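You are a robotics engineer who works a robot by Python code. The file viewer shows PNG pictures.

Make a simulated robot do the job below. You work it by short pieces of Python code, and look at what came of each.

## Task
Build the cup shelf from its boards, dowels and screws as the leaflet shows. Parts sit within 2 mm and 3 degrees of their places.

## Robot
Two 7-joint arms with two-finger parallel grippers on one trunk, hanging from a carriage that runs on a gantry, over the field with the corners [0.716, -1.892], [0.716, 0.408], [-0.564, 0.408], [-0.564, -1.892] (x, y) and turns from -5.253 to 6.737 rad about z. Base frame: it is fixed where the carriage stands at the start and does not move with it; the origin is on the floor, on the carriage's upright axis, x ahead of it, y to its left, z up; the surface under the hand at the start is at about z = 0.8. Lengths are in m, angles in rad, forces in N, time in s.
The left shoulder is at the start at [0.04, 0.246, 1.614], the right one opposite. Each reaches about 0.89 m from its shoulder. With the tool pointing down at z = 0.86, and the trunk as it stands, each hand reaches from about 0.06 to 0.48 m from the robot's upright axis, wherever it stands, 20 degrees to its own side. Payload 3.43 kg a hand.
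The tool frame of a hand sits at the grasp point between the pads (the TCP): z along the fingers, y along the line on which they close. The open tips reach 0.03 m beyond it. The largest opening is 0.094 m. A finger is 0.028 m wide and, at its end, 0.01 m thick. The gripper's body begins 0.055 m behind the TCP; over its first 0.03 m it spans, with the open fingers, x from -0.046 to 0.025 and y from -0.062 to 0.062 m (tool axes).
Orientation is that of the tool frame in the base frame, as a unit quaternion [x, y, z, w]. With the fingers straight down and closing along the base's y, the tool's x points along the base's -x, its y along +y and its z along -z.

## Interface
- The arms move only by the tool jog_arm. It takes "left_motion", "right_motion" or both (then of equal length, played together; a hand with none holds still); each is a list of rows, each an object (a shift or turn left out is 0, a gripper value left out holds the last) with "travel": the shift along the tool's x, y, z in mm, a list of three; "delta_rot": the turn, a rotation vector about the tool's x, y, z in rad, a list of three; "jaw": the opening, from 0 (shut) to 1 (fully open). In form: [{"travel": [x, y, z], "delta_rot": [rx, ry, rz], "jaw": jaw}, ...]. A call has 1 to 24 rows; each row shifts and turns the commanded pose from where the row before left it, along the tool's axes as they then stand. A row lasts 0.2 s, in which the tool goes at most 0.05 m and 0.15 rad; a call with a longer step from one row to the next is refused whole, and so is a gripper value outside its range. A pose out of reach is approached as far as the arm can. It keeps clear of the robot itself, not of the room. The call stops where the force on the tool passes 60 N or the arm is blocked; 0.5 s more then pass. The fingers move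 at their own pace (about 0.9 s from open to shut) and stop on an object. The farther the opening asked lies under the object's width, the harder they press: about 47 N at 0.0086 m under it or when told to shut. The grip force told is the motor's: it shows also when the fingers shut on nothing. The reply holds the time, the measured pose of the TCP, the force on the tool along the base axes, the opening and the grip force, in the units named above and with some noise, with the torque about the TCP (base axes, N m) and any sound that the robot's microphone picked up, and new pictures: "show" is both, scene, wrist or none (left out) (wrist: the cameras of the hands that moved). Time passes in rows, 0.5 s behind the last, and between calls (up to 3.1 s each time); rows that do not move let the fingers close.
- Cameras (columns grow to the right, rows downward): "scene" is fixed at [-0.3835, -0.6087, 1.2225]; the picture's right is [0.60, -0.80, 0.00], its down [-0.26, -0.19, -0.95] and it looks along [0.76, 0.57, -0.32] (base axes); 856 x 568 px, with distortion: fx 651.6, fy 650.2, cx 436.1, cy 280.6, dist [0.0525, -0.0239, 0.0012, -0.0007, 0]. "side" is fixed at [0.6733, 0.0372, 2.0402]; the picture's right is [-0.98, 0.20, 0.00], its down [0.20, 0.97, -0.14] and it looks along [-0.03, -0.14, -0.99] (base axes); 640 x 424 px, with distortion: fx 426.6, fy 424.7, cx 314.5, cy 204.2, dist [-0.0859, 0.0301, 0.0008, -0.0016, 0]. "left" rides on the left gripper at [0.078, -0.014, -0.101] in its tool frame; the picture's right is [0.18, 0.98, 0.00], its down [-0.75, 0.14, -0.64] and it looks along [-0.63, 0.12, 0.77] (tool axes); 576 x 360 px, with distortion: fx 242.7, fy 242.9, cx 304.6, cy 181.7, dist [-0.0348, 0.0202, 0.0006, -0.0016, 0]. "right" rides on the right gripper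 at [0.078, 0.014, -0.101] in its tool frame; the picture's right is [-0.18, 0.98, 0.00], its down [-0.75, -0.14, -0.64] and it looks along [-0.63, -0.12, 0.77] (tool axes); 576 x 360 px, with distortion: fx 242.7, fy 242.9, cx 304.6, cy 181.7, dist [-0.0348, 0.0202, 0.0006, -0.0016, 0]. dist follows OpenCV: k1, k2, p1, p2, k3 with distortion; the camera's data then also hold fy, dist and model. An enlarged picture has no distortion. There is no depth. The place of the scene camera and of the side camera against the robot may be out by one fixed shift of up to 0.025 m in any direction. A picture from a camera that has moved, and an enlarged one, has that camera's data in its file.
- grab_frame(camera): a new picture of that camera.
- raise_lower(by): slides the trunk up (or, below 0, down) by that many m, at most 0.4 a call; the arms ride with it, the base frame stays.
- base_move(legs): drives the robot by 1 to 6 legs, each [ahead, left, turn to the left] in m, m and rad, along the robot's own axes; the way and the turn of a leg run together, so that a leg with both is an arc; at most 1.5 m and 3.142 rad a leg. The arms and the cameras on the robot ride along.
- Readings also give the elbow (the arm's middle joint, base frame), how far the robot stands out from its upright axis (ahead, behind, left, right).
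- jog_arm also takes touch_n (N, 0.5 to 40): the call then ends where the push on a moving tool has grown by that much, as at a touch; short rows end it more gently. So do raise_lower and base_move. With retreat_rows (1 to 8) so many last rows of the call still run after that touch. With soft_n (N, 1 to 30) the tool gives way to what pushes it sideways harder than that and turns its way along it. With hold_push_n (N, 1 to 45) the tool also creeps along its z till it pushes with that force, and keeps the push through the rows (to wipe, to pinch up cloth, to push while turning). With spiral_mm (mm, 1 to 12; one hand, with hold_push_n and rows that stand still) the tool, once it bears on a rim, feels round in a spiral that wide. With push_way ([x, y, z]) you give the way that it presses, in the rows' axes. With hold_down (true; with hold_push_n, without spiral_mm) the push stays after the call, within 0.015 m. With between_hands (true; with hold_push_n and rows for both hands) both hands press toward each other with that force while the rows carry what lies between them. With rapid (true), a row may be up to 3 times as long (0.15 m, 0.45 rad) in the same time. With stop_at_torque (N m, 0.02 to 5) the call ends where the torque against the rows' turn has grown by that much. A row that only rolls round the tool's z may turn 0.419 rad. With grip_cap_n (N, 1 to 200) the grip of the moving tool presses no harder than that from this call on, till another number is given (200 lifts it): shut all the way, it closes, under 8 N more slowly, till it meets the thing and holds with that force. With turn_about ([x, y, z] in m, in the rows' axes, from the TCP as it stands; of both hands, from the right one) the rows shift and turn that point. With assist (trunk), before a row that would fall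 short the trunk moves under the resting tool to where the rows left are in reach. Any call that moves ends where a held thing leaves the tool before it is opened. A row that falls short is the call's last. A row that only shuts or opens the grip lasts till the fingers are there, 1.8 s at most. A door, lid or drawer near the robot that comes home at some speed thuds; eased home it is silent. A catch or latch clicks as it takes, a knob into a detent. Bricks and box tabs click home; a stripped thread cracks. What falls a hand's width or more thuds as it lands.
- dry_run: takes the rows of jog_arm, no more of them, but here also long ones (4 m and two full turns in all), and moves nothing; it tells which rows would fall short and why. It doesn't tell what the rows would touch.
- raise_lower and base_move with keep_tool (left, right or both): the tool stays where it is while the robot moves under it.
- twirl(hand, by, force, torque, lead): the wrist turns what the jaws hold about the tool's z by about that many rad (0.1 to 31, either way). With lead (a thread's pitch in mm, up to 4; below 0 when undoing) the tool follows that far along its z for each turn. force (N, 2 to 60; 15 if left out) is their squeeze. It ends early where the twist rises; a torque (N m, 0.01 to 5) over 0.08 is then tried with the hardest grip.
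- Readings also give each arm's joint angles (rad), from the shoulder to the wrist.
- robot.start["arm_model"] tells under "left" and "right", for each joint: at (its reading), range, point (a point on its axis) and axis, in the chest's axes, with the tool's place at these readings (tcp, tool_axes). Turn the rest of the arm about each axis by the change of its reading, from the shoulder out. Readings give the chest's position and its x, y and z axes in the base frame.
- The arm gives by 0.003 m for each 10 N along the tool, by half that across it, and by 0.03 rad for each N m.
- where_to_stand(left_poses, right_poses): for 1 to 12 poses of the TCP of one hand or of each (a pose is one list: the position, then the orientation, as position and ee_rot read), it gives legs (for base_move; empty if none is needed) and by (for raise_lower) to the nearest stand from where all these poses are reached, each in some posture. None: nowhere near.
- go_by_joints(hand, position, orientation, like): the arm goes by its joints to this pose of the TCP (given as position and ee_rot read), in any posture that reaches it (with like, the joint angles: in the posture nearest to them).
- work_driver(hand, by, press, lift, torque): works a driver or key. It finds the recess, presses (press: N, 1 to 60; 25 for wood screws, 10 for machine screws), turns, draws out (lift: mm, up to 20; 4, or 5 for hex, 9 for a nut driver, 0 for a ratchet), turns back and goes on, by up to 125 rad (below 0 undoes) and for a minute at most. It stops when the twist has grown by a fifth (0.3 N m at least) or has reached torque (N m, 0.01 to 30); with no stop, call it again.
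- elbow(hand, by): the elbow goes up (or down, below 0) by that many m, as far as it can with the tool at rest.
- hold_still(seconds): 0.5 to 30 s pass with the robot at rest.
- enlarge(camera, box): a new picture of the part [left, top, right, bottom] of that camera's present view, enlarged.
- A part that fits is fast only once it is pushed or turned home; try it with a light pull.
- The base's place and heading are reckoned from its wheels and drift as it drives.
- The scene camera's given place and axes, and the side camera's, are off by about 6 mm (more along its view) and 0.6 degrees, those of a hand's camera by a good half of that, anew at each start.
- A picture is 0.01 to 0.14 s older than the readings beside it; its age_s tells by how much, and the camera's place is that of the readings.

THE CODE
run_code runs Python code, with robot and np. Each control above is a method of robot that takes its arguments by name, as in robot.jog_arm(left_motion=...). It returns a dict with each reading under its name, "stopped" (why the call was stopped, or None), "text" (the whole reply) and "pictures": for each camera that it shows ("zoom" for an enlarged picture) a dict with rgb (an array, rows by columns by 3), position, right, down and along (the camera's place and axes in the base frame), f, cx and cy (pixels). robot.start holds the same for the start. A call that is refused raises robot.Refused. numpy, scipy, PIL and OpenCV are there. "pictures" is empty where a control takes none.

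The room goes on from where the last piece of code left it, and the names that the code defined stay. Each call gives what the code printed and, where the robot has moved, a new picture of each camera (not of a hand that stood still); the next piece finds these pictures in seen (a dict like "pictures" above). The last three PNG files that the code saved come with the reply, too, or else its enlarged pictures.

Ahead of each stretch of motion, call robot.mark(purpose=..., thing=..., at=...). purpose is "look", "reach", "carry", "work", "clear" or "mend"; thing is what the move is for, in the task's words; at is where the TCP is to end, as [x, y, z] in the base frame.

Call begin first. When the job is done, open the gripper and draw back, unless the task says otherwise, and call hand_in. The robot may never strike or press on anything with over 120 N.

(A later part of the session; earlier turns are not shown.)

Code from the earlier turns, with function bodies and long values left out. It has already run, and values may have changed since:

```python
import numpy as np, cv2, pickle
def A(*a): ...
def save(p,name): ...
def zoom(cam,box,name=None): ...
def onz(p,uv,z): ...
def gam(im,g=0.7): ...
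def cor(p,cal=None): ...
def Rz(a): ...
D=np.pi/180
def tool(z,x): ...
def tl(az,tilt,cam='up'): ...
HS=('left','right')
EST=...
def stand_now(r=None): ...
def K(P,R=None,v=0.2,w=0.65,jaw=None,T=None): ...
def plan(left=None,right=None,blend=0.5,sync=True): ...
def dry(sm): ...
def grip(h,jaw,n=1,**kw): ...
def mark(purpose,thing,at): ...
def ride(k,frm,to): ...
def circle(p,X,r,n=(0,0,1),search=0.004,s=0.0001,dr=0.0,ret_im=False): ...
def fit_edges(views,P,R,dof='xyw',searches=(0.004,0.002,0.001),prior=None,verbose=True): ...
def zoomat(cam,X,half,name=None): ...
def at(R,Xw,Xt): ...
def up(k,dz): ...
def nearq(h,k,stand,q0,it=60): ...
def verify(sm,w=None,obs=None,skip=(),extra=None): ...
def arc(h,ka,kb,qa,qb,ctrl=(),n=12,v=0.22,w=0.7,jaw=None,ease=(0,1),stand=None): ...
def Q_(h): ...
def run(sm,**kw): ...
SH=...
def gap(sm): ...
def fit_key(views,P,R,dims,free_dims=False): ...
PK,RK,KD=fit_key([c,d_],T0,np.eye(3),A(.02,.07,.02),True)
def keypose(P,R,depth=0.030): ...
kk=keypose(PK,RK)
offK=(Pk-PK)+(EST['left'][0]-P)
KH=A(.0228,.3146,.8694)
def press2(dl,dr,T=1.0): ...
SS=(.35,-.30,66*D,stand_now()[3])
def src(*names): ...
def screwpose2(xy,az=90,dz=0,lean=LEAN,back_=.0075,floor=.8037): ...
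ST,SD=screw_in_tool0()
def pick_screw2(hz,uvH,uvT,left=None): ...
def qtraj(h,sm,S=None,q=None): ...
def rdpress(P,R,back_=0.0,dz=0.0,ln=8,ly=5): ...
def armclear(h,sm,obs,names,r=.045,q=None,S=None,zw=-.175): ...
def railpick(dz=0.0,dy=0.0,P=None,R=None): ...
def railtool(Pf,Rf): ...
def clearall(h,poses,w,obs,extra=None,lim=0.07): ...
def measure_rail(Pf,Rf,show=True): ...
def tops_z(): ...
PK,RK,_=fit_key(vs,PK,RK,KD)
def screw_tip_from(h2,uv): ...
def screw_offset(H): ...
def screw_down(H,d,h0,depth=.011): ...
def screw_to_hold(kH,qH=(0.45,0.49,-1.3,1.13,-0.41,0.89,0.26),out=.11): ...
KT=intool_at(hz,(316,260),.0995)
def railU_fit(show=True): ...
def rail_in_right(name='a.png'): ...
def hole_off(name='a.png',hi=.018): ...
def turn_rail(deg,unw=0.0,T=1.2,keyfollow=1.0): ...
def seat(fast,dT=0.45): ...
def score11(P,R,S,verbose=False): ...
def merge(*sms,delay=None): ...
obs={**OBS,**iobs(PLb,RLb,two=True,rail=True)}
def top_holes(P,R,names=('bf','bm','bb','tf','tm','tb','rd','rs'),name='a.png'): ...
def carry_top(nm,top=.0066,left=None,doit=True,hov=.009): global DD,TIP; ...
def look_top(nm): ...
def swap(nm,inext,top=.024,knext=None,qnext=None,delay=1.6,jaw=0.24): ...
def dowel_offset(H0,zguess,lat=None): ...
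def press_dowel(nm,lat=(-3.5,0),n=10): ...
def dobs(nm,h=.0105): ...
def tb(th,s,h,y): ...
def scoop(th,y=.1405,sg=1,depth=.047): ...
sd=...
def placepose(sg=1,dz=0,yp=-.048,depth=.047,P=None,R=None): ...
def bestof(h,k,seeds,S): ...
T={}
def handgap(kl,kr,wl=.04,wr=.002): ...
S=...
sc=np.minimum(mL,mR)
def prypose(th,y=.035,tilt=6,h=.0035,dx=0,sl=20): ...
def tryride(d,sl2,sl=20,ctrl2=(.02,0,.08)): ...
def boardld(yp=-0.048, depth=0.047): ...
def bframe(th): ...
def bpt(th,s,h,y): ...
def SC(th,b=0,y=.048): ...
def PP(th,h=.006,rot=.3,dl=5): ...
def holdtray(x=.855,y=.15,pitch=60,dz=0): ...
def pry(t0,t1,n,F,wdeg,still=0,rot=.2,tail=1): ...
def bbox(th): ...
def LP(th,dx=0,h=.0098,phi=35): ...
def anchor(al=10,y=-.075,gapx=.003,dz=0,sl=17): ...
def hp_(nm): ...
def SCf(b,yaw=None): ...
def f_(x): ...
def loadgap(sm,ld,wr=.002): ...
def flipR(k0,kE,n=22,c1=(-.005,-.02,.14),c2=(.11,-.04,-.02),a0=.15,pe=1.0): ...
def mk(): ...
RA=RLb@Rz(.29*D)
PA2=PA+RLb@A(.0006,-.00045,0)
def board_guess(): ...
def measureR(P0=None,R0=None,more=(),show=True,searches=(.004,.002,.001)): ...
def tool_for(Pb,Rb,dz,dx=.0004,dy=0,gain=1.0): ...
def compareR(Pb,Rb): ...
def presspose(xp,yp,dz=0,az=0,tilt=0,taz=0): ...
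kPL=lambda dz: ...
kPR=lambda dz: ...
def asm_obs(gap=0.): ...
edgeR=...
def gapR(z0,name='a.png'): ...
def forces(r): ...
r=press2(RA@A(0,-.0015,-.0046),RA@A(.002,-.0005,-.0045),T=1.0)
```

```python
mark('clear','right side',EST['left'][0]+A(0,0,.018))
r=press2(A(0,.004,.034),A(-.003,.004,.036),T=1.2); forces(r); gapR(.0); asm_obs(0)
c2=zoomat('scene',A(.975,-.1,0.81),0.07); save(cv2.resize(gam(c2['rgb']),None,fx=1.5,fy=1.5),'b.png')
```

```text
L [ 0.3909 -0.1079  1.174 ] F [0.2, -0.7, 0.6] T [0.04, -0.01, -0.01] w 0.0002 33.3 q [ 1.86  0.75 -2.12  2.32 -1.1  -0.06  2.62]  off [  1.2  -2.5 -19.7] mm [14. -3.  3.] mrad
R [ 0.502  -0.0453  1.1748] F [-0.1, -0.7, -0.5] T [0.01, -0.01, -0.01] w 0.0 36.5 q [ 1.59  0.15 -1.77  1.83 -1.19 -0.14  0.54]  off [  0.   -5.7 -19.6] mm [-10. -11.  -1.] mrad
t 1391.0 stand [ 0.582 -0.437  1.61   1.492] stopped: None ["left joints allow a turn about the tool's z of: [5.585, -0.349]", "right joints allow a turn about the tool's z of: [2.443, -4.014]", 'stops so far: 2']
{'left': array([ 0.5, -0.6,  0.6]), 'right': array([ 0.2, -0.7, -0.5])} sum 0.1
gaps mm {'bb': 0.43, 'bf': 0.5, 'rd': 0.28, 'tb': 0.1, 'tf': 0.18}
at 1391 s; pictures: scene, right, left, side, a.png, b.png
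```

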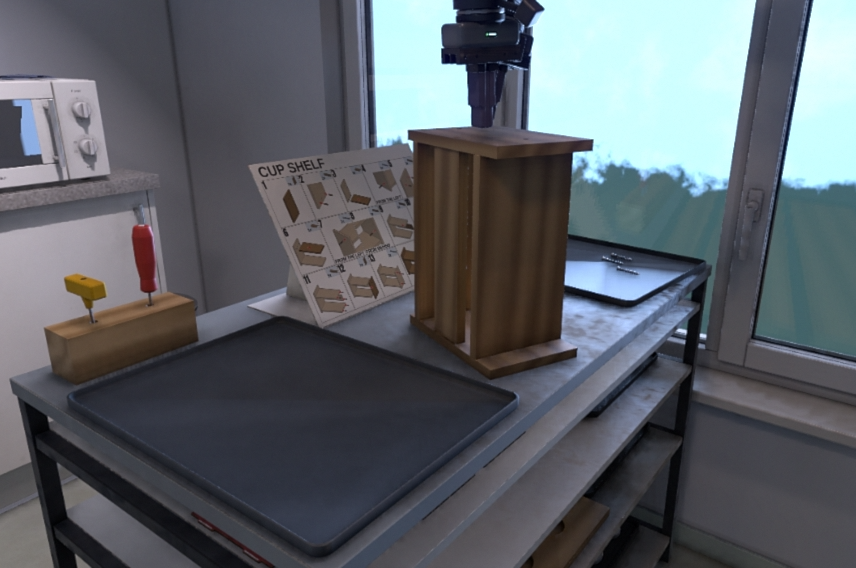

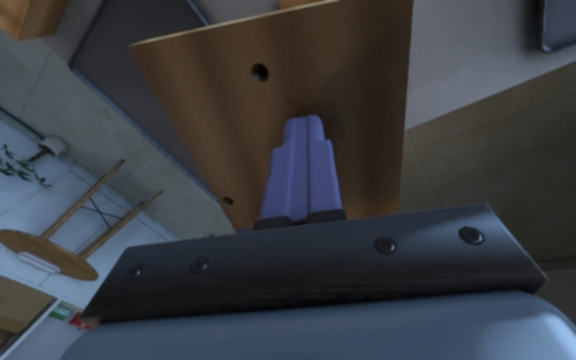

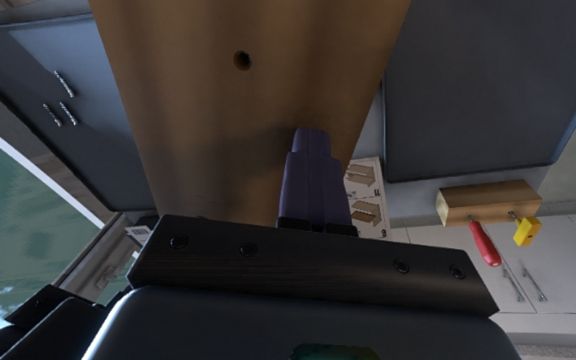

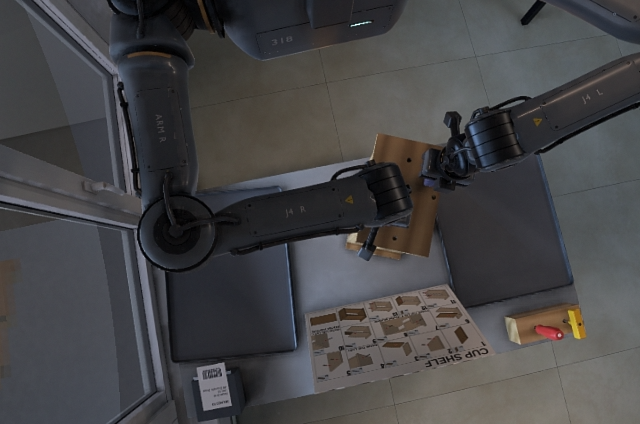

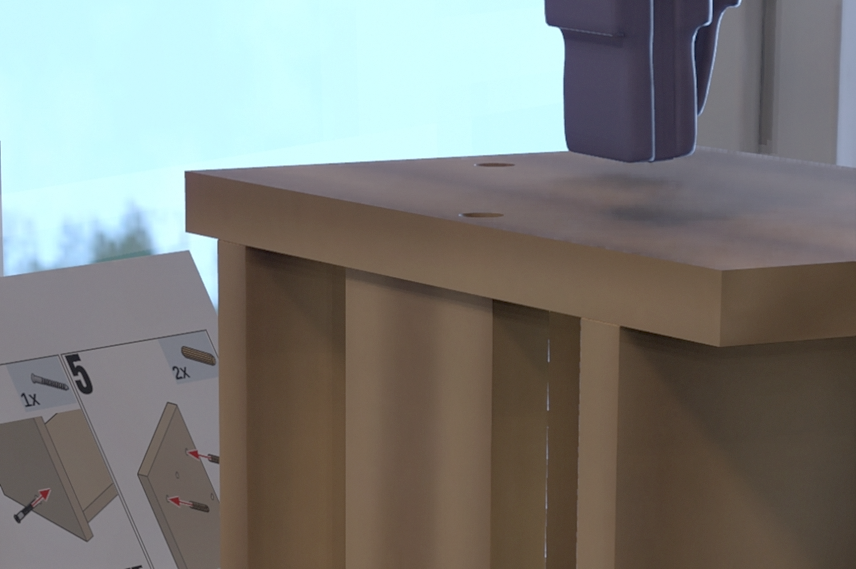

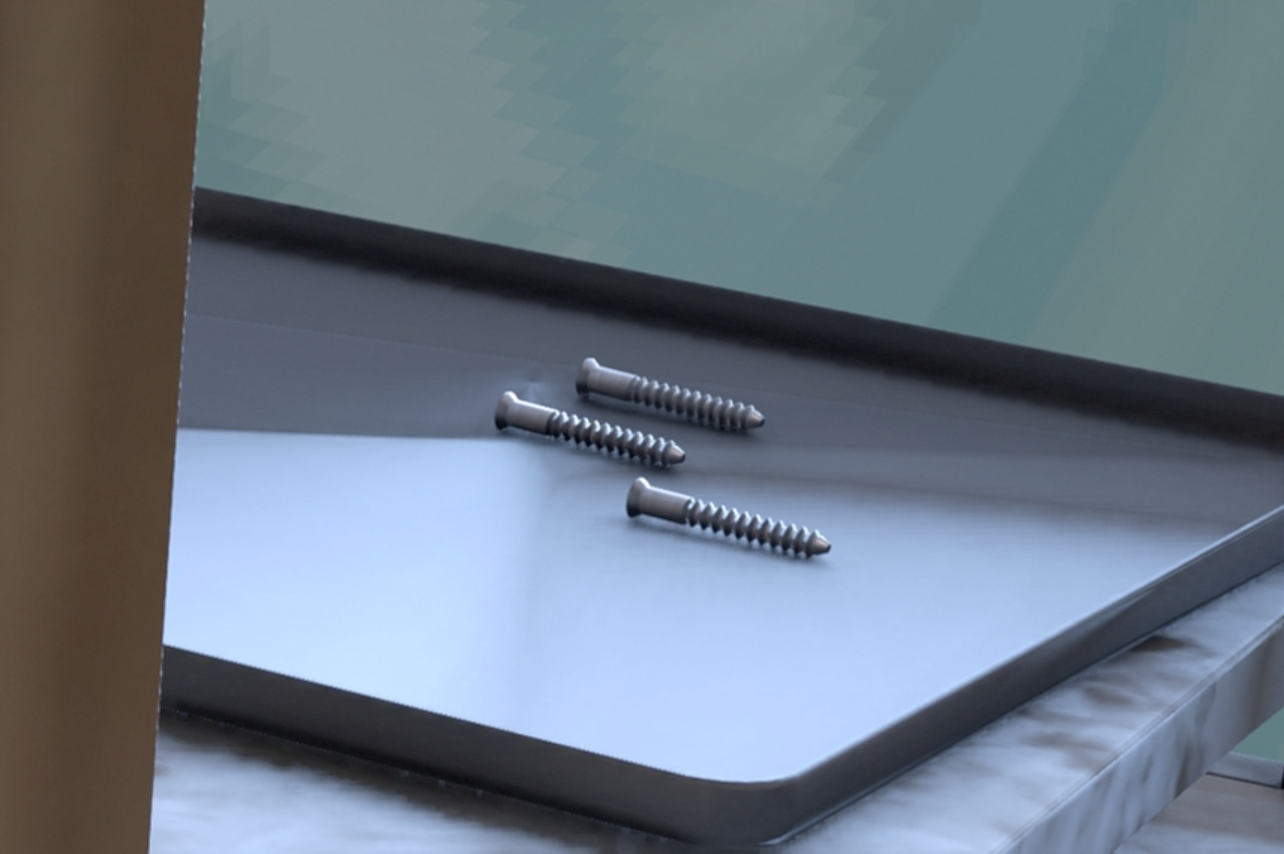

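```python
q=cor(c2); SCRN={}
for i,(uh,ut) in {3:((636,498),(830,547)),4:((505,411),(685,457)),5:((585,378),(764,421))}.items():
    h=onz(q,np.array(uh)/1.5,.8087); t=onz(q,np.array(ut)/1.5,.8068); SCRN[i]=(h,np.degrees(np.arctan2(*(h-t)[[1,0]]))); print(i,h,t,SCRN[i][1],np.linalg.norm(h-t))
sd=cor(seen['side']); print([onz(sd,u,.8087)[:2] for u in ((220.5,235),(206.5,258),(192.5,258))])
print(SS,KT,KD,RK,PK,KH)
HT={nm:PA2+RA@A(*SH[nm],.016) for nm in ('bm','tm','rs')}
def holdA(row,dz=-.09,depth=.047,camdown=True): return (PA2+RA@A(.08-depth,row,dz),tool(-RA[:,0],A(0,0,-1. if camdown else 1.)))
S=np.array([(x,y,np.radians(hd),c) for x in (.3,.35,.4,.45) for y in (-.42,-.38,-.34,-.3,-.26) for hd in (56,66,76,86) for c in (1.49,1.51,1.53)])
T={}
kk=keypose(PK+offK,RK); T['key']=bestof('left',kk,[(1.11,1.03,-1.85,1.07,-0.87,0.12,-1.05),(0.87,0.79,-1.68,0.65,-0.82,0.18,-1.21)],S)
for nm in HT:
    T[nm]=bestof('left',at(tl(90,0,'up'),HT[nm]+A(0,0,.043),KT),[(1.84,.24,-1.91,2.05,-1.21,.11,.62)],S)
    T[nm+'0']=bestof('left',at(tl(90,0,'up'),HT[nm],KT),[(1.84,.24,-1.91,2.05,-1.21,.11,.62)],S)
HB=bestof('right',holdA(.0995),[(0.45,0.49,-1.3,1.13,-0.41,0.89,0.26)],S); HTp=bestof('right',holdA(-.0785),[(0.45,0.49,-1.3,1.5,-0.41,0.89,0.26)],S)
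sc=np.minimum(np.min([v[0] for v in T.values()],0),np.maximum(HB[0],HTp[0]))
for i in np.argsort(-sc)[:12]: print(S[i,:2],round(np.degrees(S[i,2])),S[i,3],round(sc[i],2),{k:float(round(v[0][i],2)) for k,v in T.items()},'hold',HB[0][i].round(2),HTp[0][i].round(2))
```

```text
3 [ 0.9221 -0.1189  0.8087] [ 0.9186 -0.1684  0.8068] 85.94131576894799 0.0496749862822869
4 [ 0.9728 -0.0634  0.8087] [ 0.968  -0.1129  0.8068] 84.49832150098594 0.049801859925720525
5 [ 1.0136 -0.0675  0.8087] [ 1.0102 -0.1168  0.8068] 86.00252791830879 0.04937921497138156
Traceback (most recent call last):
  File "code405", line 4, in <module>
    sd=cor(seen['side']); print([onz(sd,u,.8087)[:2] for u in ((220.5,235),(206.5,258),(192.5,258))])
  File "code14", line 37, in cor
    c=(cal or CAL)[p['cam']]; R=camR(p); q=dict(p)
                   ~^^^^^^^
KeyError: 'cam'
at 1391 s; pictures: none, as the robot has not moved
```

```python
print(SS,KT,KD,RK,PK,KH)
HT={nm:PA2+RA@A(*SH[nm],.016) for nm in ('bm','tm','rs')}
def holdA(row,dz=-.09,depth=.047,camdown=True): return (PA2+RA@A(.08-depth,row,dz),tool(-RA[:,0],A(0,0,-1. if camdown else 1.)))
S=np.array([(x,y,np.radians(hd),c) for x in (.3,.35,.4,.45) for y in (-.42,-.38,-.34,-.3,-.26) for hd in (56,66,76,86) for c in (1.49,1.51,1.53)])
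T={}
kk=keypose(PK+offK,RK); T['key']=bestof('left',kk,[(1.11,1.03,-1.85,1.07,-0.87,0.12,-1.05),(0.87,0.79,-1.68,0.65,-0.82,0.18,-1.21)],S)
for nm in HT:
    T[nm]=bestof('left',at(tl(90,0,'up'),HT[nm]+A(0,0,.043),KT),[(1.84,.24,-1.91,2.05,-1.21,.11,.62)],S)
    T[nm+'0']=bestof('left',at(tl(90,0,'up'),HT[nm],KT),[(1.84,.24,-1.91,2.05,-1.21,.11,.62)],S)
HB=bestof('right',holdA(.0995),[(0.45,0.49,-1.3,1.13,-0.41,0.89,0.26)],S); HTp=bestof('right',holdA(-.0785),[(0.45,0.49,-1.3,1.5,-0.41,0.89,0.26)],S)
sc=np.minimum(np.min([v[0] for v in T.values()],0),np.maximum(HB[0],HTp[0]))
for i in np.argsort(-sc)[:12]: print(S[i,:2],round(np.degrees(S[i,2])),S[i,3],round(sc[i],2),{k:float(round(v[0][i],2)) for k,v in T.items()},'hold',HB[0][i].round(2),HTp[0][i].round(2))
sc2=np.minimum(np.min([v[0] for k,v in T.items() if k!='key'],0),np.maximum(HB[0],HTp[0])); print('without the key')
for i in np.argsort(-sc2)[:8]: print(S[i,:2],round(np.degrees(S[i,2])),S[i,3],round(sc2[i],2),{k:float(round(v[0][i],2)) for k,v in T.items()},'hold',HB[0][i].round(2),HTp[0][i].round(2))
```

```text
(0.35, -0.3, 1.1519173063162575, 1.4646) [-0.0009  0.0005  0.0995] [0.021  0.0755 0.0227] [[ 1.     -0.0066 -0.0034]
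 [ 0.0066  1.     -0.0004]
 [ 0.0034  0.0004  1.    ]] [0.0229 0.3154 0.935 ] [0.0228 0.3146 0.8694]
[ 0.3  -0.38] 56 1.49 0.11 {'key': 0.23, 'bm': 0.23, 'bm0': 0.25, 'tm': 0.12, 'tm0': 0.15, 'rs': 0.11, 'rs0': 0.13} hold 0.48 0.81
[ 0.3  -0.38] 56 1.51 0.08 {'key': 0.08, 'bm': 0.24, 'bm0': 0.25, 'tm': 0.13, 'tm0': 0.16, 'rs': 0.12, 'rs0': 0.15} hold 0.43 0.78
[ 0.3  -0.34] 56 1.53 0.08 {'key': 0.35, 'bm': 0.25, 'bm0': 0.26, 'tm': 0.12, 'tm0': 0.09, 'rs': 0.08, 'rs0': 0.12} hold 0.5 0.81
[ 0.3  -0.34] 56 1.51 0.06 {'key': 0.46, 'bm': 0.25, 'bm0': 0.26, 'tm': 0.12, 'tm0': 0.1, 'rs': 0.06, 'rs0': 0.1} hold 0.55 0.85
[ 0.3  -0.34] 56 1.49 0.05 {'key': 0.56, 'bm': 0.24, 'bm0': 0.25, 'tm': 0.11, 'tm0': 0.12, 'rs': 0.05, 'rs0': 0.08} hold 0.59 0.86
[ 0.35 -0.34] 66 1.51 0.04 {'key': 0.07, 'bm': 0.26, 'bm0': 0.27, 'tm': 0.05, 'tm0': 0.07, 'rs': 0.04, 'rs0': 0.07} hold 0.69 0.83
[ 0.35 -0.34] 66 1.49 0.03 {'key': 0.22, 'bm': 0.26, 'bm0': 0.27, 'tm': 0.04, 'tm0': 0.06, 'rs': 0.03, 'rs0': 0.05} hold 0.73 0.75
[ 0.3  -0.34] 66 1.49 0.01 {'key': 0.3, 'bm': 0.17, 'bm0': 0.16, 'tm': 0.05, 'tm0': 0.01, 'rs': 0.19, 'rs0': 0.21} hold 0.78 0.77
[ 0.3  -0.34] 66 1.51 -0.0 {'key': 0.16, 'bm': 0.17, 'bm0': 0.16, 'tm': 0.03, 'tm0': -0.0, 'rs': 0.19, 'rs0': 0.23} hold 0.74 0.85
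[ 0.3  -0.42] 56 1.51 -0.0 {'key': -0.0, 'bm': 0.23, 'bm0': 0.25, 'tm': 0.16, 'tm0': 0.19, 'rs': 0.19, 'rs0': 0.22} hold 0.26 0.69
[ 0.35 -0.38] 66 1.51 -0.01 {'key': -0.01, 'bm': 0.25, 'bm0': 0.26, 'tm': 0.08, 'tm0': 0.11, 'rs': 0.11, 'rs0': 0.15} hold 0.61 0.82
[ 0.3 -0.3] 56 1.49 -0.01 {'key': 0.7, 'bm': 0.26, 'bm0': 0.26, 'tm': 0.04, 'tm0': -0.01, 'rs': 0.02, 'rs0': 0.04} hold 0.69 0.8
without the key
[ 0.3  -0.42] 66 1.49 0.2 {'key': -0.03, 'bm': 0.22, 'bm0': 0.22, 'tm': 0.23, 'tm0': 0.2, 'rs': 0.25, 'rs0': 0.26} hold 0.59 0.87
[ 0.3  -0.42] 66 1.51 0.19 {'key': -0.04, 'bm': 0.22, 'bm0': 0.22, 'tm': 0.22, 'tm0': 0.19, 'rs': 0.25, 'rs0': 0.26} hold 0.53 0.83
[ 0.3  -0.42] 66 1.53 0.18 {'key': -0.05, 'bm': 0.22, 'bm0': 0.21, 'tm': 0.21, 'tm0': 0.18, 'rs': 0.26, 'rs0': 0.27} hold 0.41 0.79
[ 0.3  -0.42] 56 1.53 0.17 {'key': -0.02, 'bm': 0.24, 'bm0': 0.26, 'tm': 0.17, 'tm0': 0.22, 'rs': 0.21, 'rs0': 0.24} hold 0.1 0.65
[ 0.3  -0.42] 56 1.51 0.16 {'key': -0.0, 'bm': 0.23, 'bm0': 0.25, 'tm': 0.16, 'tm0': 0.19, 'rs': 0.19, 'rs0': 0.22} hold 0.26 0.69
[ 0.3  -0.42] 56 1.49 0.15 {'key': -0.13, 'bm': 0.22, 'bm0': 0.24, 'tm': 0.15, 'tm0': 0.18, 'rs': 0.18, 'rs0': 0.21} hold 0.35 0.73
[ 0.35 -0.42] 76 1.49 0.14 {'key': -0.07, 'bm': 0.15, 'bm0': 0.14, 'tm': 0.22, 'tm0': 0.18, 'rs': 0.26, 'rs0': 0.27} hold 0.73 0.79
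[ 0.35 -0.42] 76 1.51 0.14 {'key': -0.07, 'bm': 0.15, 'bm0': 0.14, 'tm': 0.2, 'tm0': 0.17, 'rs': 0.26, 'rs0': 0.27} hold 0.69 0.86
at 1391 s; pictures: none, as the robot has not moved
```

```python
S=np.array([(x,y,np.radians(hd),c) for x in (.2,.225,.25,.275,.3) for y in (-.44,-.42,-.4,-.38,-.36,-.34) for hd in (44,48,52,56,60,64) for c in (1.49,1.52)])
T={}
T['key']=bestof('left',kk,[(1.11,1.03,-1.85,1.07,-0.87,0.12,-1.05),(0.87,0.79,-1.68,0.65,-0.82,0.18,-1.21)],S)
for nm in HT:
    T[nm]=bestof('left',at(tl(90,0,'up'),HT[nm]+A(0,0,.043),KT),[(1.84,.24,-1.91,2.05,-1.21,.11,.62)],S)
    T[nm+'0']=bestof('left',at(tl(90,0,'up'),HT[nm],KT),[(1.84,.24,-1.91,2.05,-1.21,.11,.62)],S)
HB=bestof('right',holdA(.0995),[(0.45,0.49,-1.3,1.13,-0.41,0.89,0.26)],S); HTp=bestof('right',holdA(-.0785),[(0.45,0.49,-1.3,1.5,-0.41,0.89,0.26)],S)
sc=np.minimum(np.min([v[0] for v in T.values()],0),np.maximum(HB[0],HTp[0]))
for i in np.argsort(-sc)[:12]: print(S[i,:2],round(np.degrees(S[i,2])),S[i,3],round(sc[i],2),{k:float(round(v[0][i],2)) for k,v in T.items()},'hold',HB[0][i].round(2),HTp[0][i].round(2))
i=np.argmax(sc); print({k:np.round(v[1][i],2) for k,v in T.items()},np.round(HTp[1][i],2))
```

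```text
[ 0.2  -0.38] 44 1.52 0.23 {'key': 0.44, 'bm': 0.23, 'bm0': 0.24, 'tm': 0.26, 'tm0': 0.24, 'rs': 0.23, 'rs0': 0.25} hold -0.02 0.6
[ 0.225 -0.38 ] 48 1.49 0.22 {'key': 0.5, 'bm': 0.22, 'bm0': 0.24, 'tm': 0.26, 'tm0': 0.23, 'rs': 0.23, 'rs0': 0.24} hold 0.16 0.74
[ 0.2 -0.4] 44 1.52 0.22 {'key': 0.27, 'bm': 0.22, 'bm0': 0.24, 'tm': 0.26, 'tm0': 0.26, 'rs': 0.23, 'rs0': 0.24} hold -0.03 0.55
[ 0.225 -0.4  ] 44 1.52 0.22 {'key': 0.26, 'bm': 0.22, 'bm0': 0.24, 'tm': 0.26, 'tm0': 0.26, 'rs': 0.22, 'rs0': 0.23} hold -0.02 0.55
[ 0.225 -0.4  ] 52 1.49 0.22 {'key': 0.22, 'bm': 0.22, 'bm0': 0.24, 'tm': 0.24, 'tm0': 0.22, 'rs': 0.23, 'rs0': 0.25} hold 0.16 0.77
[ 0.225 -0.4  ] 48 1.49 0.22 {'key': 0.34, 'bm': 0.22, 'bm0': 0.23, 'tm': 0.26, 'tm0': 0.26, 'rs': 0.22, 'rs0': 0.24} hold 0.02 0.7
[ 0.2 -0.4] 48 1.49 0.22 {'key': 0.34, 'bm': 0.22, 'bm0': 0.23, 'tm': 0.26, 'tm0': 0.24, 'rs': 0.23, 'rs0': 0.24} hold -0.0 0.7
[ 0.2  -0.38] 44 1.49 0.22 {'key': 0.58, 'bm': 0.22, 'bm0': 0.23, 'tm': 0.26, 'tm0': 0.25, 'rs': 0.23, 'rs0': 0.24} hold -0.0 0.67
[ 0.225 -0.38 ] 48 1.52 0.21 {'key': 0.34, 'bm': 0.23, 'bm0': 0.25, 'tm': 0.24, 'tm0': 0.21, 'rs': 0.24, 'rs0': 0.25} hold -0.22 0.68
[ 0.25 -0.38] 52 1.49 0.21 {'key': 0.4, 'bm': 0.23, 'bm0': 0.24, 'tm': 0.24, 'tm0': 0.21, 'rs': 0.21, 'rs0': 0.24} hold 0.37 0.8
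[ 0.2 -0.4] 44 1.49 0.21 {'key': 0.44, 'bm': 0.21, 'bm0': 0.23, 'tm': 0.26, 'tm0': 0.26, 'rs': 0.22, 'rs0': 0.23} hold -0.02 0.62
[ 0.225 -0.4  ] 44 1.49 0.21 {'key': 0.44, 'bm': 0.21, 'bm0': 0.23, 'tm': 0.24, 'tm0': 0.26, 'rs': 0.21, 'rs0': 0.22} hold -0.01 0.62
{'key': array([ 0.76,  1.04, -1.61,  0.84, -0.73,  0.17, -0.88]), 'bm': array([ 1.91,  0.32, -1.96,  1.74, -1.24,  0.27,  0.64]), 'bm0': array([ 1.81,  0.31, -1.96,  1.72, -1.22,  0.18,  0.62]), 'tm': array([ 1.93,  0.16, -1.83,  2.17, -1.2 ,  0.18,  1.23]), 'tm0': array([ 1.83,  0.14, -1.89,  2.14, -1.2 ,  0.07,  1.2 ]), 'rs': array([ 1.95,  0.45, -1.91,  2.23, -1.23,  0.16,  0.99]), 'rs0': array([ 1.84,  0.43, -1.95,  2.2 , -1.22,  0.05,  0.96])} [ 0.71  0.5  -1.58  1.13 -0.69  1.1   0.11]
at 1391 s; pictures: none, as the robot has not moved
```

```python
ST14=(.24,-.38,50*D,1.49)
res_=fit_key([cor(zoomat('scene',PK,.07)),cor(zoomat('side',PK,.07))],PK,RK,KD); print(res_)
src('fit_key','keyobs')
```

```text
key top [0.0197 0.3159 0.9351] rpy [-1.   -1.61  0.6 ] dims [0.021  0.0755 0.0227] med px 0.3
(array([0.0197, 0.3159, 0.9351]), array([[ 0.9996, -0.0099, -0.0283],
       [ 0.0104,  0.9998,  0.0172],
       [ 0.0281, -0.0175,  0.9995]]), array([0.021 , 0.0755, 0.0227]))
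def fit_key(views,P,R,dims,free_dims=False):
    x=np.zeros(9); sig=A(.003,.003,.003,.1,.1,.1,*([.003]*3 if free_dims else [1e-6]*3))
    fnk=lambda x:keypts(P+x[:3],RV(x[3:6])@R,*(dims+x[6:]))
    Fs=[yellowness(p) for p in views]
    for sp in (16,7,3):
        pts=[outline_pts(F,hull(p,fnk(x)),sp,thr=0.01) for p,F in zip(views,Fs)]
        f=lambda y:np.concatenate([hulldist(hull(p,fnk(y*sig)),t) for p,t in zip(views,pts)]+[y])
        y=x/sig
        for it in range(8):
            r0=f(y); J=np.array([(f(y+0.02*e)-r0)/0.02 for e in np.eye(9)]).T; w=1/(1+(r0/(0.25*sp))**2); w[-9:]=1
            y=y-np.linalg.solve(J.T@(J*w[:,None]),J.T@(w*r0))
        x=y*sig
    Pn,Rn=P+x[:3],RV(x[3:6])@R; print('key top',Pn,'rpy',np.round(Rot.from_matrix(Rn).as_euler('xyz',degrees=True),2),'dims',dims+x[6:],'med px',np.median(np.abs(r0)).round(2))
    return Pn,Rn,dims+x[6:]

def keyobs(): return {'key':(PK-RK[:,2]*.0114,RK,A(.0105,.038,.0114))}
at 1391 s; pictures: 2134_zoom.png, 2136_zoom.png
```

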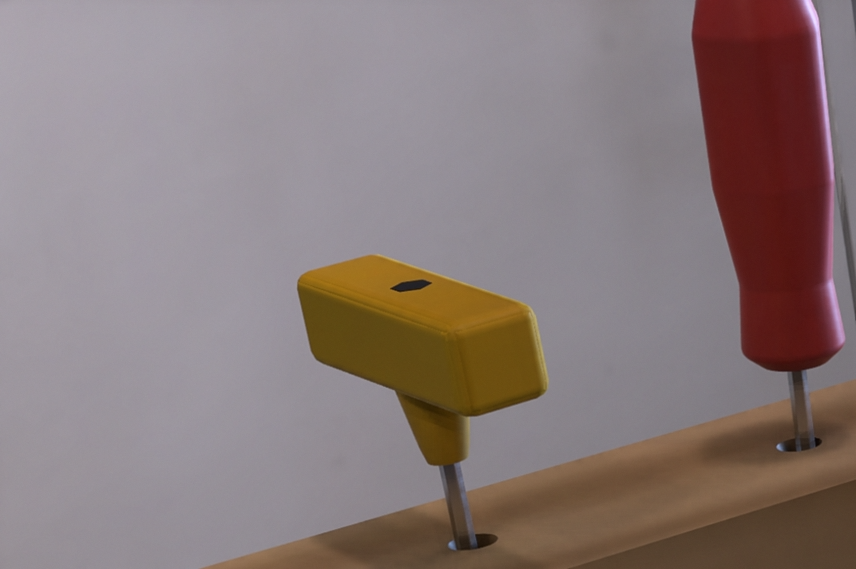

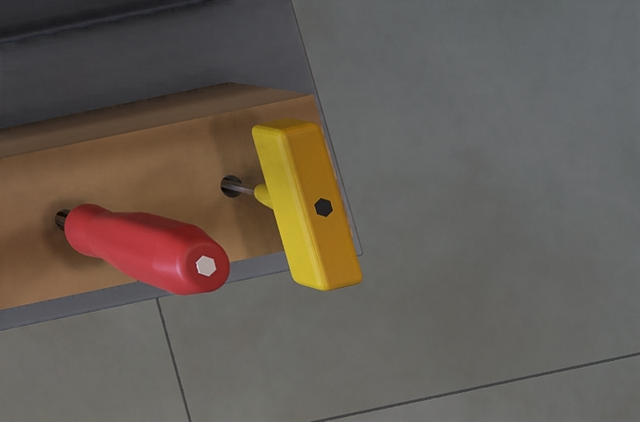

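```python
PK,RK,_=res_
obs['rimW']=(A(.751,-.0,.807),Rz(-5.3*D),A(.003,.243,.008)); obs['rimS']=(A(.905,-.255,.807),Rz(-5.3*D),A(.182,.003,.008)); obs['rimE']=(A(1.105,-.035,.807),Rz(-5.3*D),A(.003,.243,.008))
offS=A(-.003,0,0)
def hover_screw(i): return up(screwpose2((SCRN[i][0]+offS)[:2],az=85.3),.022)
kk=keypose(PK+offK,RK); kKW=ride(up(kk,.095),ST14,stand_now()); print(kKW[0])
k0=EST['left']; qL,e,m=nearq('left',kKW,stand_now(),(1.0,1.05,-1.75,1.1,-.8,.15,-.9)); print(np.round(qL,2),m)
kl=[K(None,None,T=0.2)]+arc('left',k0,kKW,Q_('left'),qL,ctrl=[k0[0]+A(-.10,.02,.05),kKW[0]+A(.08,0,.10)],w=0.74,n=18,jaw=0.45)
ks_=hover_screw(3); k0=EST['right']; k1=up(ks_,.03); qR,e,m=nearq('right',k1,stand_now(),(.94,.6,-2.2,1.2,-.87,.1,-1.43)); print(np.round(qR,2),m)
kr=arc('right',k0,k1,Q_('right'),qR,ctrl=[k0[0]+A(.16,0,.04),k1[0]+A(-.04,.02,.13)],w=0.72,n=16,jaw=0.24)+[K(ks_,v=0.08)]
sm=plan(left=kl,right=kr,sync=False); verify(sm,obs=obs,w={'left':.042,'right':.024}); print(gap(sm))
cl,cr=clearall('left',sm['left'][0][2:],.042,obs),clearall('right',sm['right'][0][2:-2],.024,obs); aw=armclear('right',sm,obs,['window','sideR']); print(cl,cr,aw)
for h in HS: print(np.round(qtraj(h,sm)[0],2),qtraj(h,sm)[2][:,0].max())
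print(dry(sm))
```

```text
[-0.0456 -0.0704  1.0022]
[ 0.91  1.25 -1.43  1.15 -1.04  0.05 -0.98] 0.4223823957032169
[ 0.89  0.86 -1.75  1.41 -1.1  -0.1  -0.92] 0.3625104329545319
left 18 rows; margin 0.19 at 2 q end [ 1.51  1.2  -2.34  1.23 -0.75  0.26 -0.72] elbow z min 1.46
     [(0.0122, 'tips', 'sideR', 0), (0.029, 'tips', 'railI', 0), (0.0338, 'tips', 'shelfT', 0), (0.0421, 'fingers', 'sideR', 0)]
right 18 rows; margin 0.27 at 0 q end [ 1.1   0.72 -2.22  1.35 -0.82  0.1  -0.78] elbow z min 1.35
     [(0.0127, 'tips', 'sideR', 0), (0.0262, 'tips', 'table', 16), (0.0296, 'tips', 'shelfB', 1), (0.041, 'fingers', 'sideR', 0)]
(0.043, 0)
{'shelfT': (0.038, 0), 'railI': (0.035, 0), 'sideR': (0.018, 0)} {'table': (0.03, 13), 'shelfB': (0.033, 0), 'sideR': (0.017, 0)} (0.062, 'window', 10)
[0.2  0.19 0.19 0.19 0.21 0.25 0.3  0.27 0.25 0.23 0.22 0.21 0.2  0.2  0.2  0.2  0.21 0.22] 0.11458935054253405
[0.27 0.27 0.28 0.29 0.31 0.33 0.35 0.38 0.41 0.45 0.45 0.41 0.38 0.36 0.35 0.35 0.34 0.34] 1.0732945323104022
every row is in reach
at 1391 s; pictures: scene, side
```

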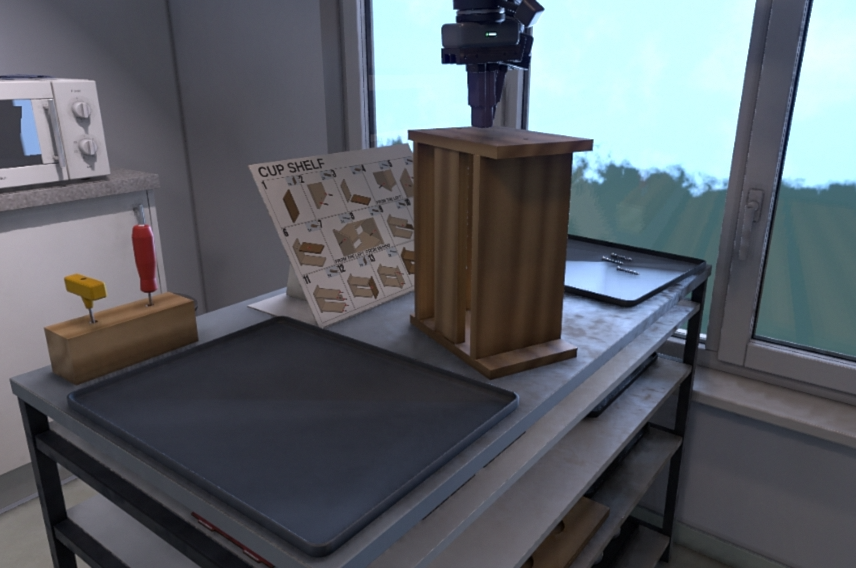

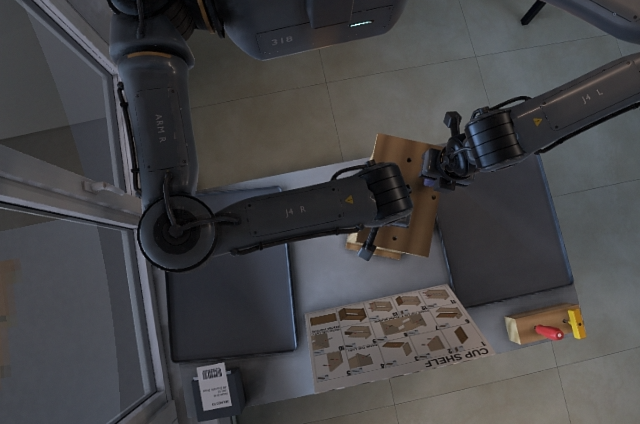

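```python
mark('reach','screw',ks_[0]); r=run(sm)
hz=zoomat('right',SCRN[3][0]+offS+A(-.002,-.02,0),0.06); save(gam(hz['rgb']),'a.png')
for nm in HT:
    z=zoomat('side',HT[nm],0.04); c=circle(z,HT[nm],0.0052,search=0.003,dr=0.0004); print(nm,np.round(RA.T@(c-HT[nm])*1e3,2)); HT[nm]=c
```

```text
L [-0.0471 -0.0675  1.0031] F [-0.1, 0.0, 0.5] T [-0.01, 0.05, 0.02] w 0.0427 0.1 q [ 1.37  1.22 -2.13  1.19 -0.84  0.22 -0.8 ]  off [-1.5  2.9  0.9] mm [-2. -2. -6.] mrad
R [ 0.9215 -0.1271  0.8595] F [-0.5, 0.2, -0.2] T [0.0, 0.03, 0.01] w 0.0231 0.0 q [ 1.08  0.74 -2.18  1.34 -0.84  0.09 -0.81]  off [3.2 1.6 0.8] mm [4. 2. 7.] mrad
t 1395.6 stand [ 0.582 -0.438  1.61   1.493] stopped: None ["left joints allow a turn about the tool's z of: [2.269, -4.014]", "right joints allow a turn about the tool's z of: [4.189, -2.269]", 'stops so far: 2']
bm [ 0.22 -0.01  0.  ]
tm [0.08 0.58 0.  ]
rs [-0.8   0.09  0.  ]
at 1396 s; pictures: scene, right, left, side, a.png
```

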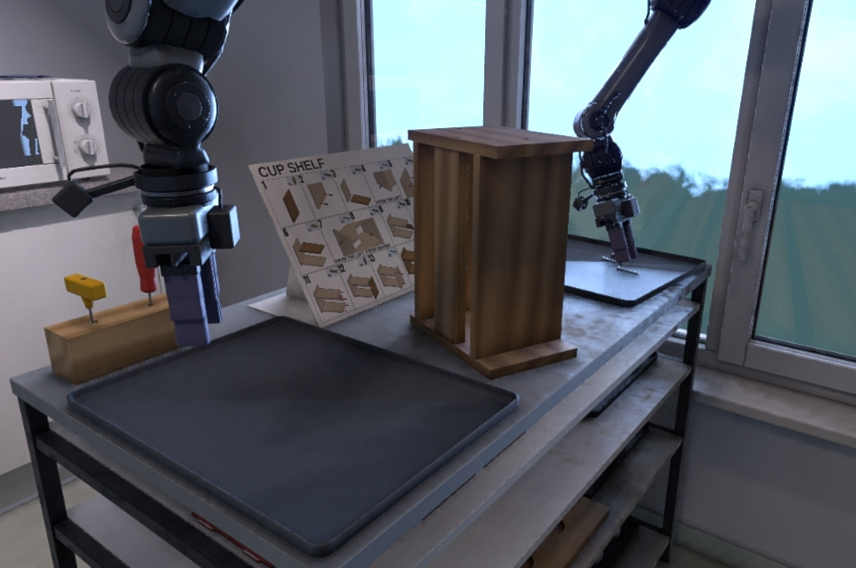

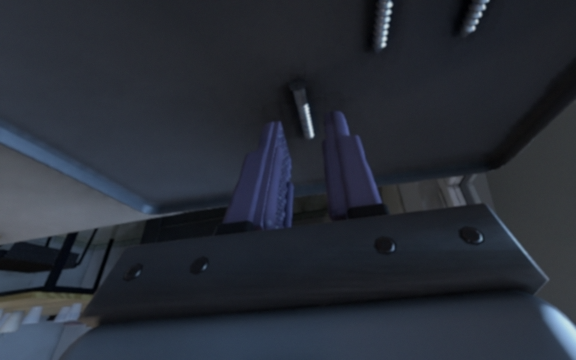

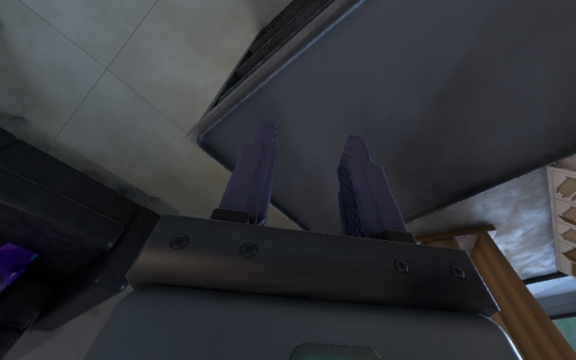

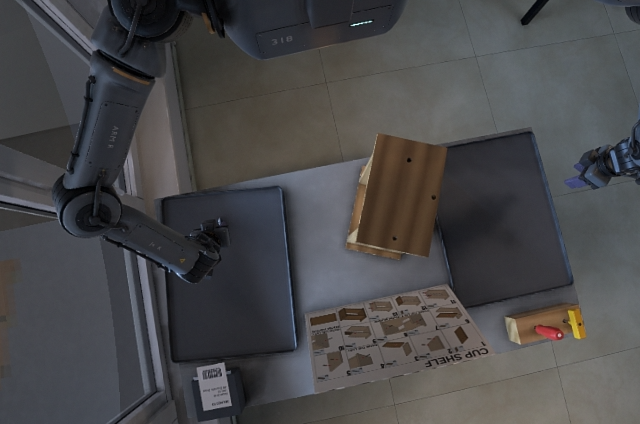

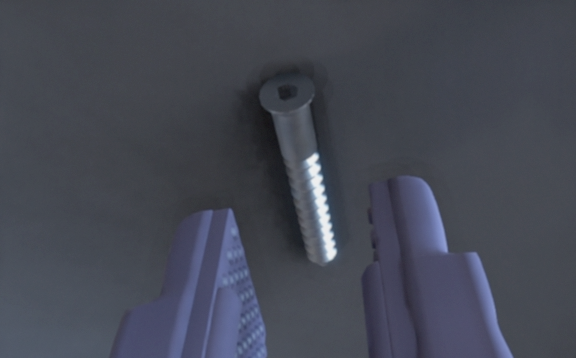

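```python
import time
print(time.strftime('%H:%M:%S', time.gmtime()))
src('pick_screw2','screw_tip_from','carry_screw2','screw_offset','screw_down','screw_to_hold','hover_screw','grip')
save(hz['rgb'],'hz')
```

```text
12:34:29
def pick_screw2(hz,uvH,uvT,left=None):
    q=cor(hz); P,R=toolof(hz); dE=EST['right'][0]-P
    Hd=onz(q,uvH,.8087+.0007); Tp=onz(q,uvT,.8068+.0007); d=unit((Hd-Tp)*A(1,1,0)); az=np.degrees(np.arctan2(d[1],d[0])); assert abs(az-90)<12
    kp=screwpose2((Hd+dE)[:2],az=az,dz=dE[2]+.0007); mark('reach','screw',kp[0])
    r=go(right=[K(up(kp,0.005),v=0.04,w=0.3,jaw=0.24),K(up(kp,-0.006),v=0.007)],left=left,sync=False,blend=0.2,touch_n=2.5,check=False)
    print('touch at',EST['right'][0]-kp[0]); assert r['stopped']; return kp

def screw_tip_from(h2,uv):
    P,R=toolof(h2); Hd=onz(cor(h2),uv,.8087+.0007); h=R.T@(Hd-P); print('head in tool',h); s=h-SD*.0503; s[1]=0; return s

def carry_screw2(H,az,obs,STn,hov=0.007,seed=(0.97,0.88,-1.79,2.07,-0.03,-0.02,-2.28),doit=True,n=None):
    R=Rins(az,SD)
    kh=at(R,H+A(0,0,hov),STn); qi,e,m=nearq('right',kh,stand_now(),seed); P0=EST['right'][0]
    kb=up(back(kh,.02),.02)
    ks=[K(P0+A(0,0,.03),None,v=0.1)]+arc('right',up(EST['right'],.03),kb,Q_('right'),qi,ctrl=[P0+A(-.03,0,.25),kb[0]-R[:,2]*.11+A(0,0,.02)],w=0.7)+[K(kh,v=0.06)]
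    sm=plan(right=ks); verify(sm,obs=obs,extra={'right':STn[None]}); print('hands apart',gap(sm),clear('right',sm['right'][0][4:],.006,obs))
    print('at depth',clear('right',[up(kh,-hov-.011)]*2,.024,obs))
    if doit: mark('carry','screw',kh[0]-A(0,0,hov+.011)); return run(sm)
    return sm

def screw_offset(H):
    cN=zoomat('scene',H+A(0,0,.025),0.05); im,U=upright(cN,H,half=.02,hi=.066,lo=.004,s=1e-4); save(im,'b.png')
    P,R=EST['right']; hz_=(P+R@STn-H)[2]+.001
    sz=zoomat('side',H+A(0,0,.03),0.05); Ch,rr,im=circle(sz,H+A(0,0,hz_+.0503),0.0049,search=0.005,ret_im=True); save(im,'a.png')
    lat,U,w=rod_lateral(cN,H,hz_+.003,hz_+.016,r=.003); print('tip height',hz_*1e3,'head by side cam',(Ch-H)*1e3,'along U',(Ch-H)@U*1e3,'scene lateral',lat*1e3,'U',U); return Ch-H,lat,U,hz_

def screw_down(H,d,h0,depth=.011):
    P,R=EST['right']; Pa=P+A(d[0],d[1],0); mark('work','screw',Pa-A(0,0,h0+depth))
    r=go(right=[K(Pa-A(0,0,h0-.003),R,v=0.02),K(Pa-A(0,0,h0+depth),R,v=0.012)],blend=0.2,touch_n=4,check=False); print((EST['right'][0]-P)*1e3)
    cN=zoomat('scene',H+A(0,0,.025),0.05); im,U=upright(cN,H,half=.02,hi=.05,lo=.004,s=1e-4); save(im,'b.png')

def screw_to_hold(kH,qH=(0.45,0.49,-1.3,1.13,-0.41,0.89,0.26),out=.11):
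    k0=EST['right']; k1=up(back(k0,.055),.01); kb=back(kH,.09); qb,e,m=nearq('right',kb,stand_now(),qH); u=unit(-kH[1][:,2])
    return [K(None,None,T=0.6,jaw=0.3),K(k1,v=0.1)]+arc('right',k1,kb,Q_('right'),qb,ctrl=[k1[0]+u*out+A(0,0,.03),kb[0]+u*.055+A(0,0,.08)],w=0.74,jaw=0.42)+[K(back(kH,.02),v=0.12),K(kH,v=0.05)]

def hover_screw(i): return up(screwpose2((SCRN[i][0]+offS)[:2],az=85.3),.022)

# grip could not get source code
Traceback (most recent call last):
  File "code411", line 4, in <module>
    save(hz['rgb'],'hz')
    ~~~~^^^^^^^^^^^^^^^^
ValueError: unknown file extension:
at 1396 s; pictures: none, as the robot has not moved
```

```python
save(hz['rgb'],'a.png')
print(EST['right'], HT, RA, PA2)
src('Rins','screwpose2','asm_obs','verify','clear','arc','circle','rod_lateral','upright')
print(SD, offS, obs.keys() if isinstance(obs,dict) else len(obs))
```

```text
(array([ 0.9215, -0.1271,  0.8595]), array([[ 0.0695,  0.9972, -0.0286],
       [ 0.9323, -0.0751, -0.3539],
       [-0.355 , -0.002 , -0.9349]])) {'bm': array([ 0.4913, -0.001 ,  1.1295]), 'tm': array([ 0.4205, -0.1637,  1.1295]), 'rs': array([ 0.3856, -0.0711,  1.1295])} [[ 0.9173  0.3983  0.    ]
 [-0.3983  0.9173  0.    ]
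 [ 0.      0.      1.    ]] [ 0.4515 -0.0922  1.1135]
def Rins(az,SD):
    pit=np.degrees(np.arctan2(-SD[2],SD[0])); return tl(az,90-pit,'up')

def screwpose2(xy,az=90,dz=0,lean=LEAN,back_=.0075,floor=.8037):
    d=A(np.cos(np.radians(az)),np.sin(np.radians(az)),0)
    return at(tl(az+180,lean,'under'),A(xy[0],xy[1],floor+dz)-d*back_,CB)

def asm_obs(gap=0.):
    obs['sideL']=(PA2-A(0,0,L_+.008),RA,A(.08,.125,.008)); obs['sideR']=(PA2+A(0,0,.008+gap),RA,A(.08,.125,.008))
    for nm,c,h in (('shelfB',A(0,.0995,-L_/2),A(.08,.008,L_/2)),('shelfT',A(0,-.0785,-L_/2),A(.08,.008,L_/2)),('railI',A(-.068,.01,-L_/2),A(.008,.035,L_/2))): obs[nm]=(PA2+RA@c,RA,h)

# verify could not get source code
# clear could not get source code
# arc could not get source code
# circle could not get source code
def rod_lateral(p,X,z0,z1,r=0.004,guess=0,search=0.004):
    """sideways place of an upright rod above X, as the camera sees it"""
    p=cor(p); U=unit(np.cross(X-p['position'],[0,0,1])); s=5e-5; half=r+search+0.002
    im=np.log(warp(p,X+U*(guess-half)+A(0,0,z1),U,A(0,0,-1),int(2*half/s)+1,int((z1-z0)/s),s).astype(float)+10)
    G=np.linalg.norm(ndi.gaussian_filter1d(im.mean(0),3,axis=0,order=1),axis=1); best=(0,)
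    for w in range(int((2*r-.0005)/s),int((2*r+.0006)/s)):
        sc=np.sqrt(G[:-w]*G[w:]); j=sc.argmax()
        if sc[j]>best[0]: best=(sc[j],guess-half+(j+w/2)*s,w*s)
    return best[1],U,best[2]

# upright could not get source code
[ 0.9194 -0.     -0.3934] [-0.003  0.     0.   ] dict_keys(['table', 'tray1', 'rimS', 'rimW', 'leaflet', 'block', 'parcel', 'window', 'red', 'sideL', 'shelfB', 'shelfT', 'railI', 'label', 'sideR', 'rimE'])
at 1396 s; pictures: a.png
```

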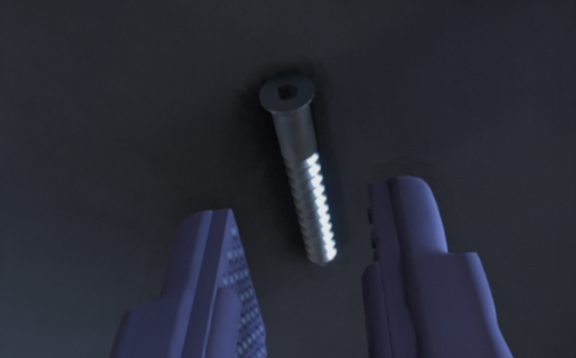

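```python
kp=pick_screw2(hz,(287,94),(322,253))
r=grip('right',0); print(r['text'][:400] if r else '')
h2=zoom('right',[245,90,373,170]); save(h2['rgb'],'a.png')
```

```text
L [-0.0471 -0.0675  1.0031] F [-0.3, 0.1, 0.4] T [-0.01, 0.0, 0.0] w 0.0427 0.1 q [ 1.37  1.22 -2.13  1.19 -0.84  0.22 -0.8 ]  off [0. 0. 0.] mm [0. 0. 0.] mrad
R [ 0.9218 -0.1275  0.8361] F [0.1, -0.1, 0.2] T [-0.02, -0.01, -0.01] w 0.0231 0.0 q [ 1.02  0.69 -2.17  1.24 -0.82  0.12 -0.81]  off [ 0.2 -0.1  5.2] mm [-4. -4. -7.] mrad
t 1398.0 stand [ 0.582 -0.438  1.61   1.493] stopped: stopped in row 9 (right hand): the force on the tool changed by as much as was asked; the commanded pose now lies on the row's line, as far along as the tool got ["right joints allow a turn about the tool's z of: [4.363, -2.269]", 'stops so far: 2', "stopped in row 9 (right hand): the force on the tool changed by as much as was asked; the commanded pose now lies on the row's line, as far along as the tool got"]
touch at [ 0.0002 -0.0001 -0.0008]
L [-0.0471 -0.0676  1.0031] F [-0.4, 0.3, -0.2] T [0.0, 0.03, 0.0] w 0.0427 0.1 q [ 1.37  1.22 -2.13  1.19 -0.84  0.22 -0.8 ]  off [ 0.  -0.1  0. ] mm [0. 0. 0.] mrad
R [ 0.9218 -0.1276  0.8368] F [0.5, -0.4, 0.2] T [-0.02, 0.02, 0.02] w 0.0057 47.1 q [ 1.02  0.69 -2.17  1.23 -0.82  0.12 -0.81]  off [ 0.1 -0.1  1.3] mm [ 1. -1.  0.] mrad
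t 1398.8 stand [ 0.582 -0.438  1.61   1.493] stopped: None ["right joints allow a turn about the tool's z of: [4.363, -2.269]", 'stops so far: 2']
time: 1398.8
left_position: [-0.0471, -0.0676, 1.0031]
left_ee_rot: [0.403, 0.915, 0.009, 0.015]
left_wrist_force: [-0.4, 0.3, -0.2]
left_mean force: [-0.08, -0.43, 0.2]
left_wrist_torque: [0.0, 0.03, 0.0]
left_grip_width: 0.0427
left_grip_force: 0.1
left_joint angles: [1.374, 1.218, -2.129, 1.192, -0.84, 0.222, -0.801]
left_elbow: [0.0217, -0.2805, 1.4476]
right_position: [0.9219, -0.1276, 0.8374
at 1399 s; pictures: scene, right, side, a.png
```

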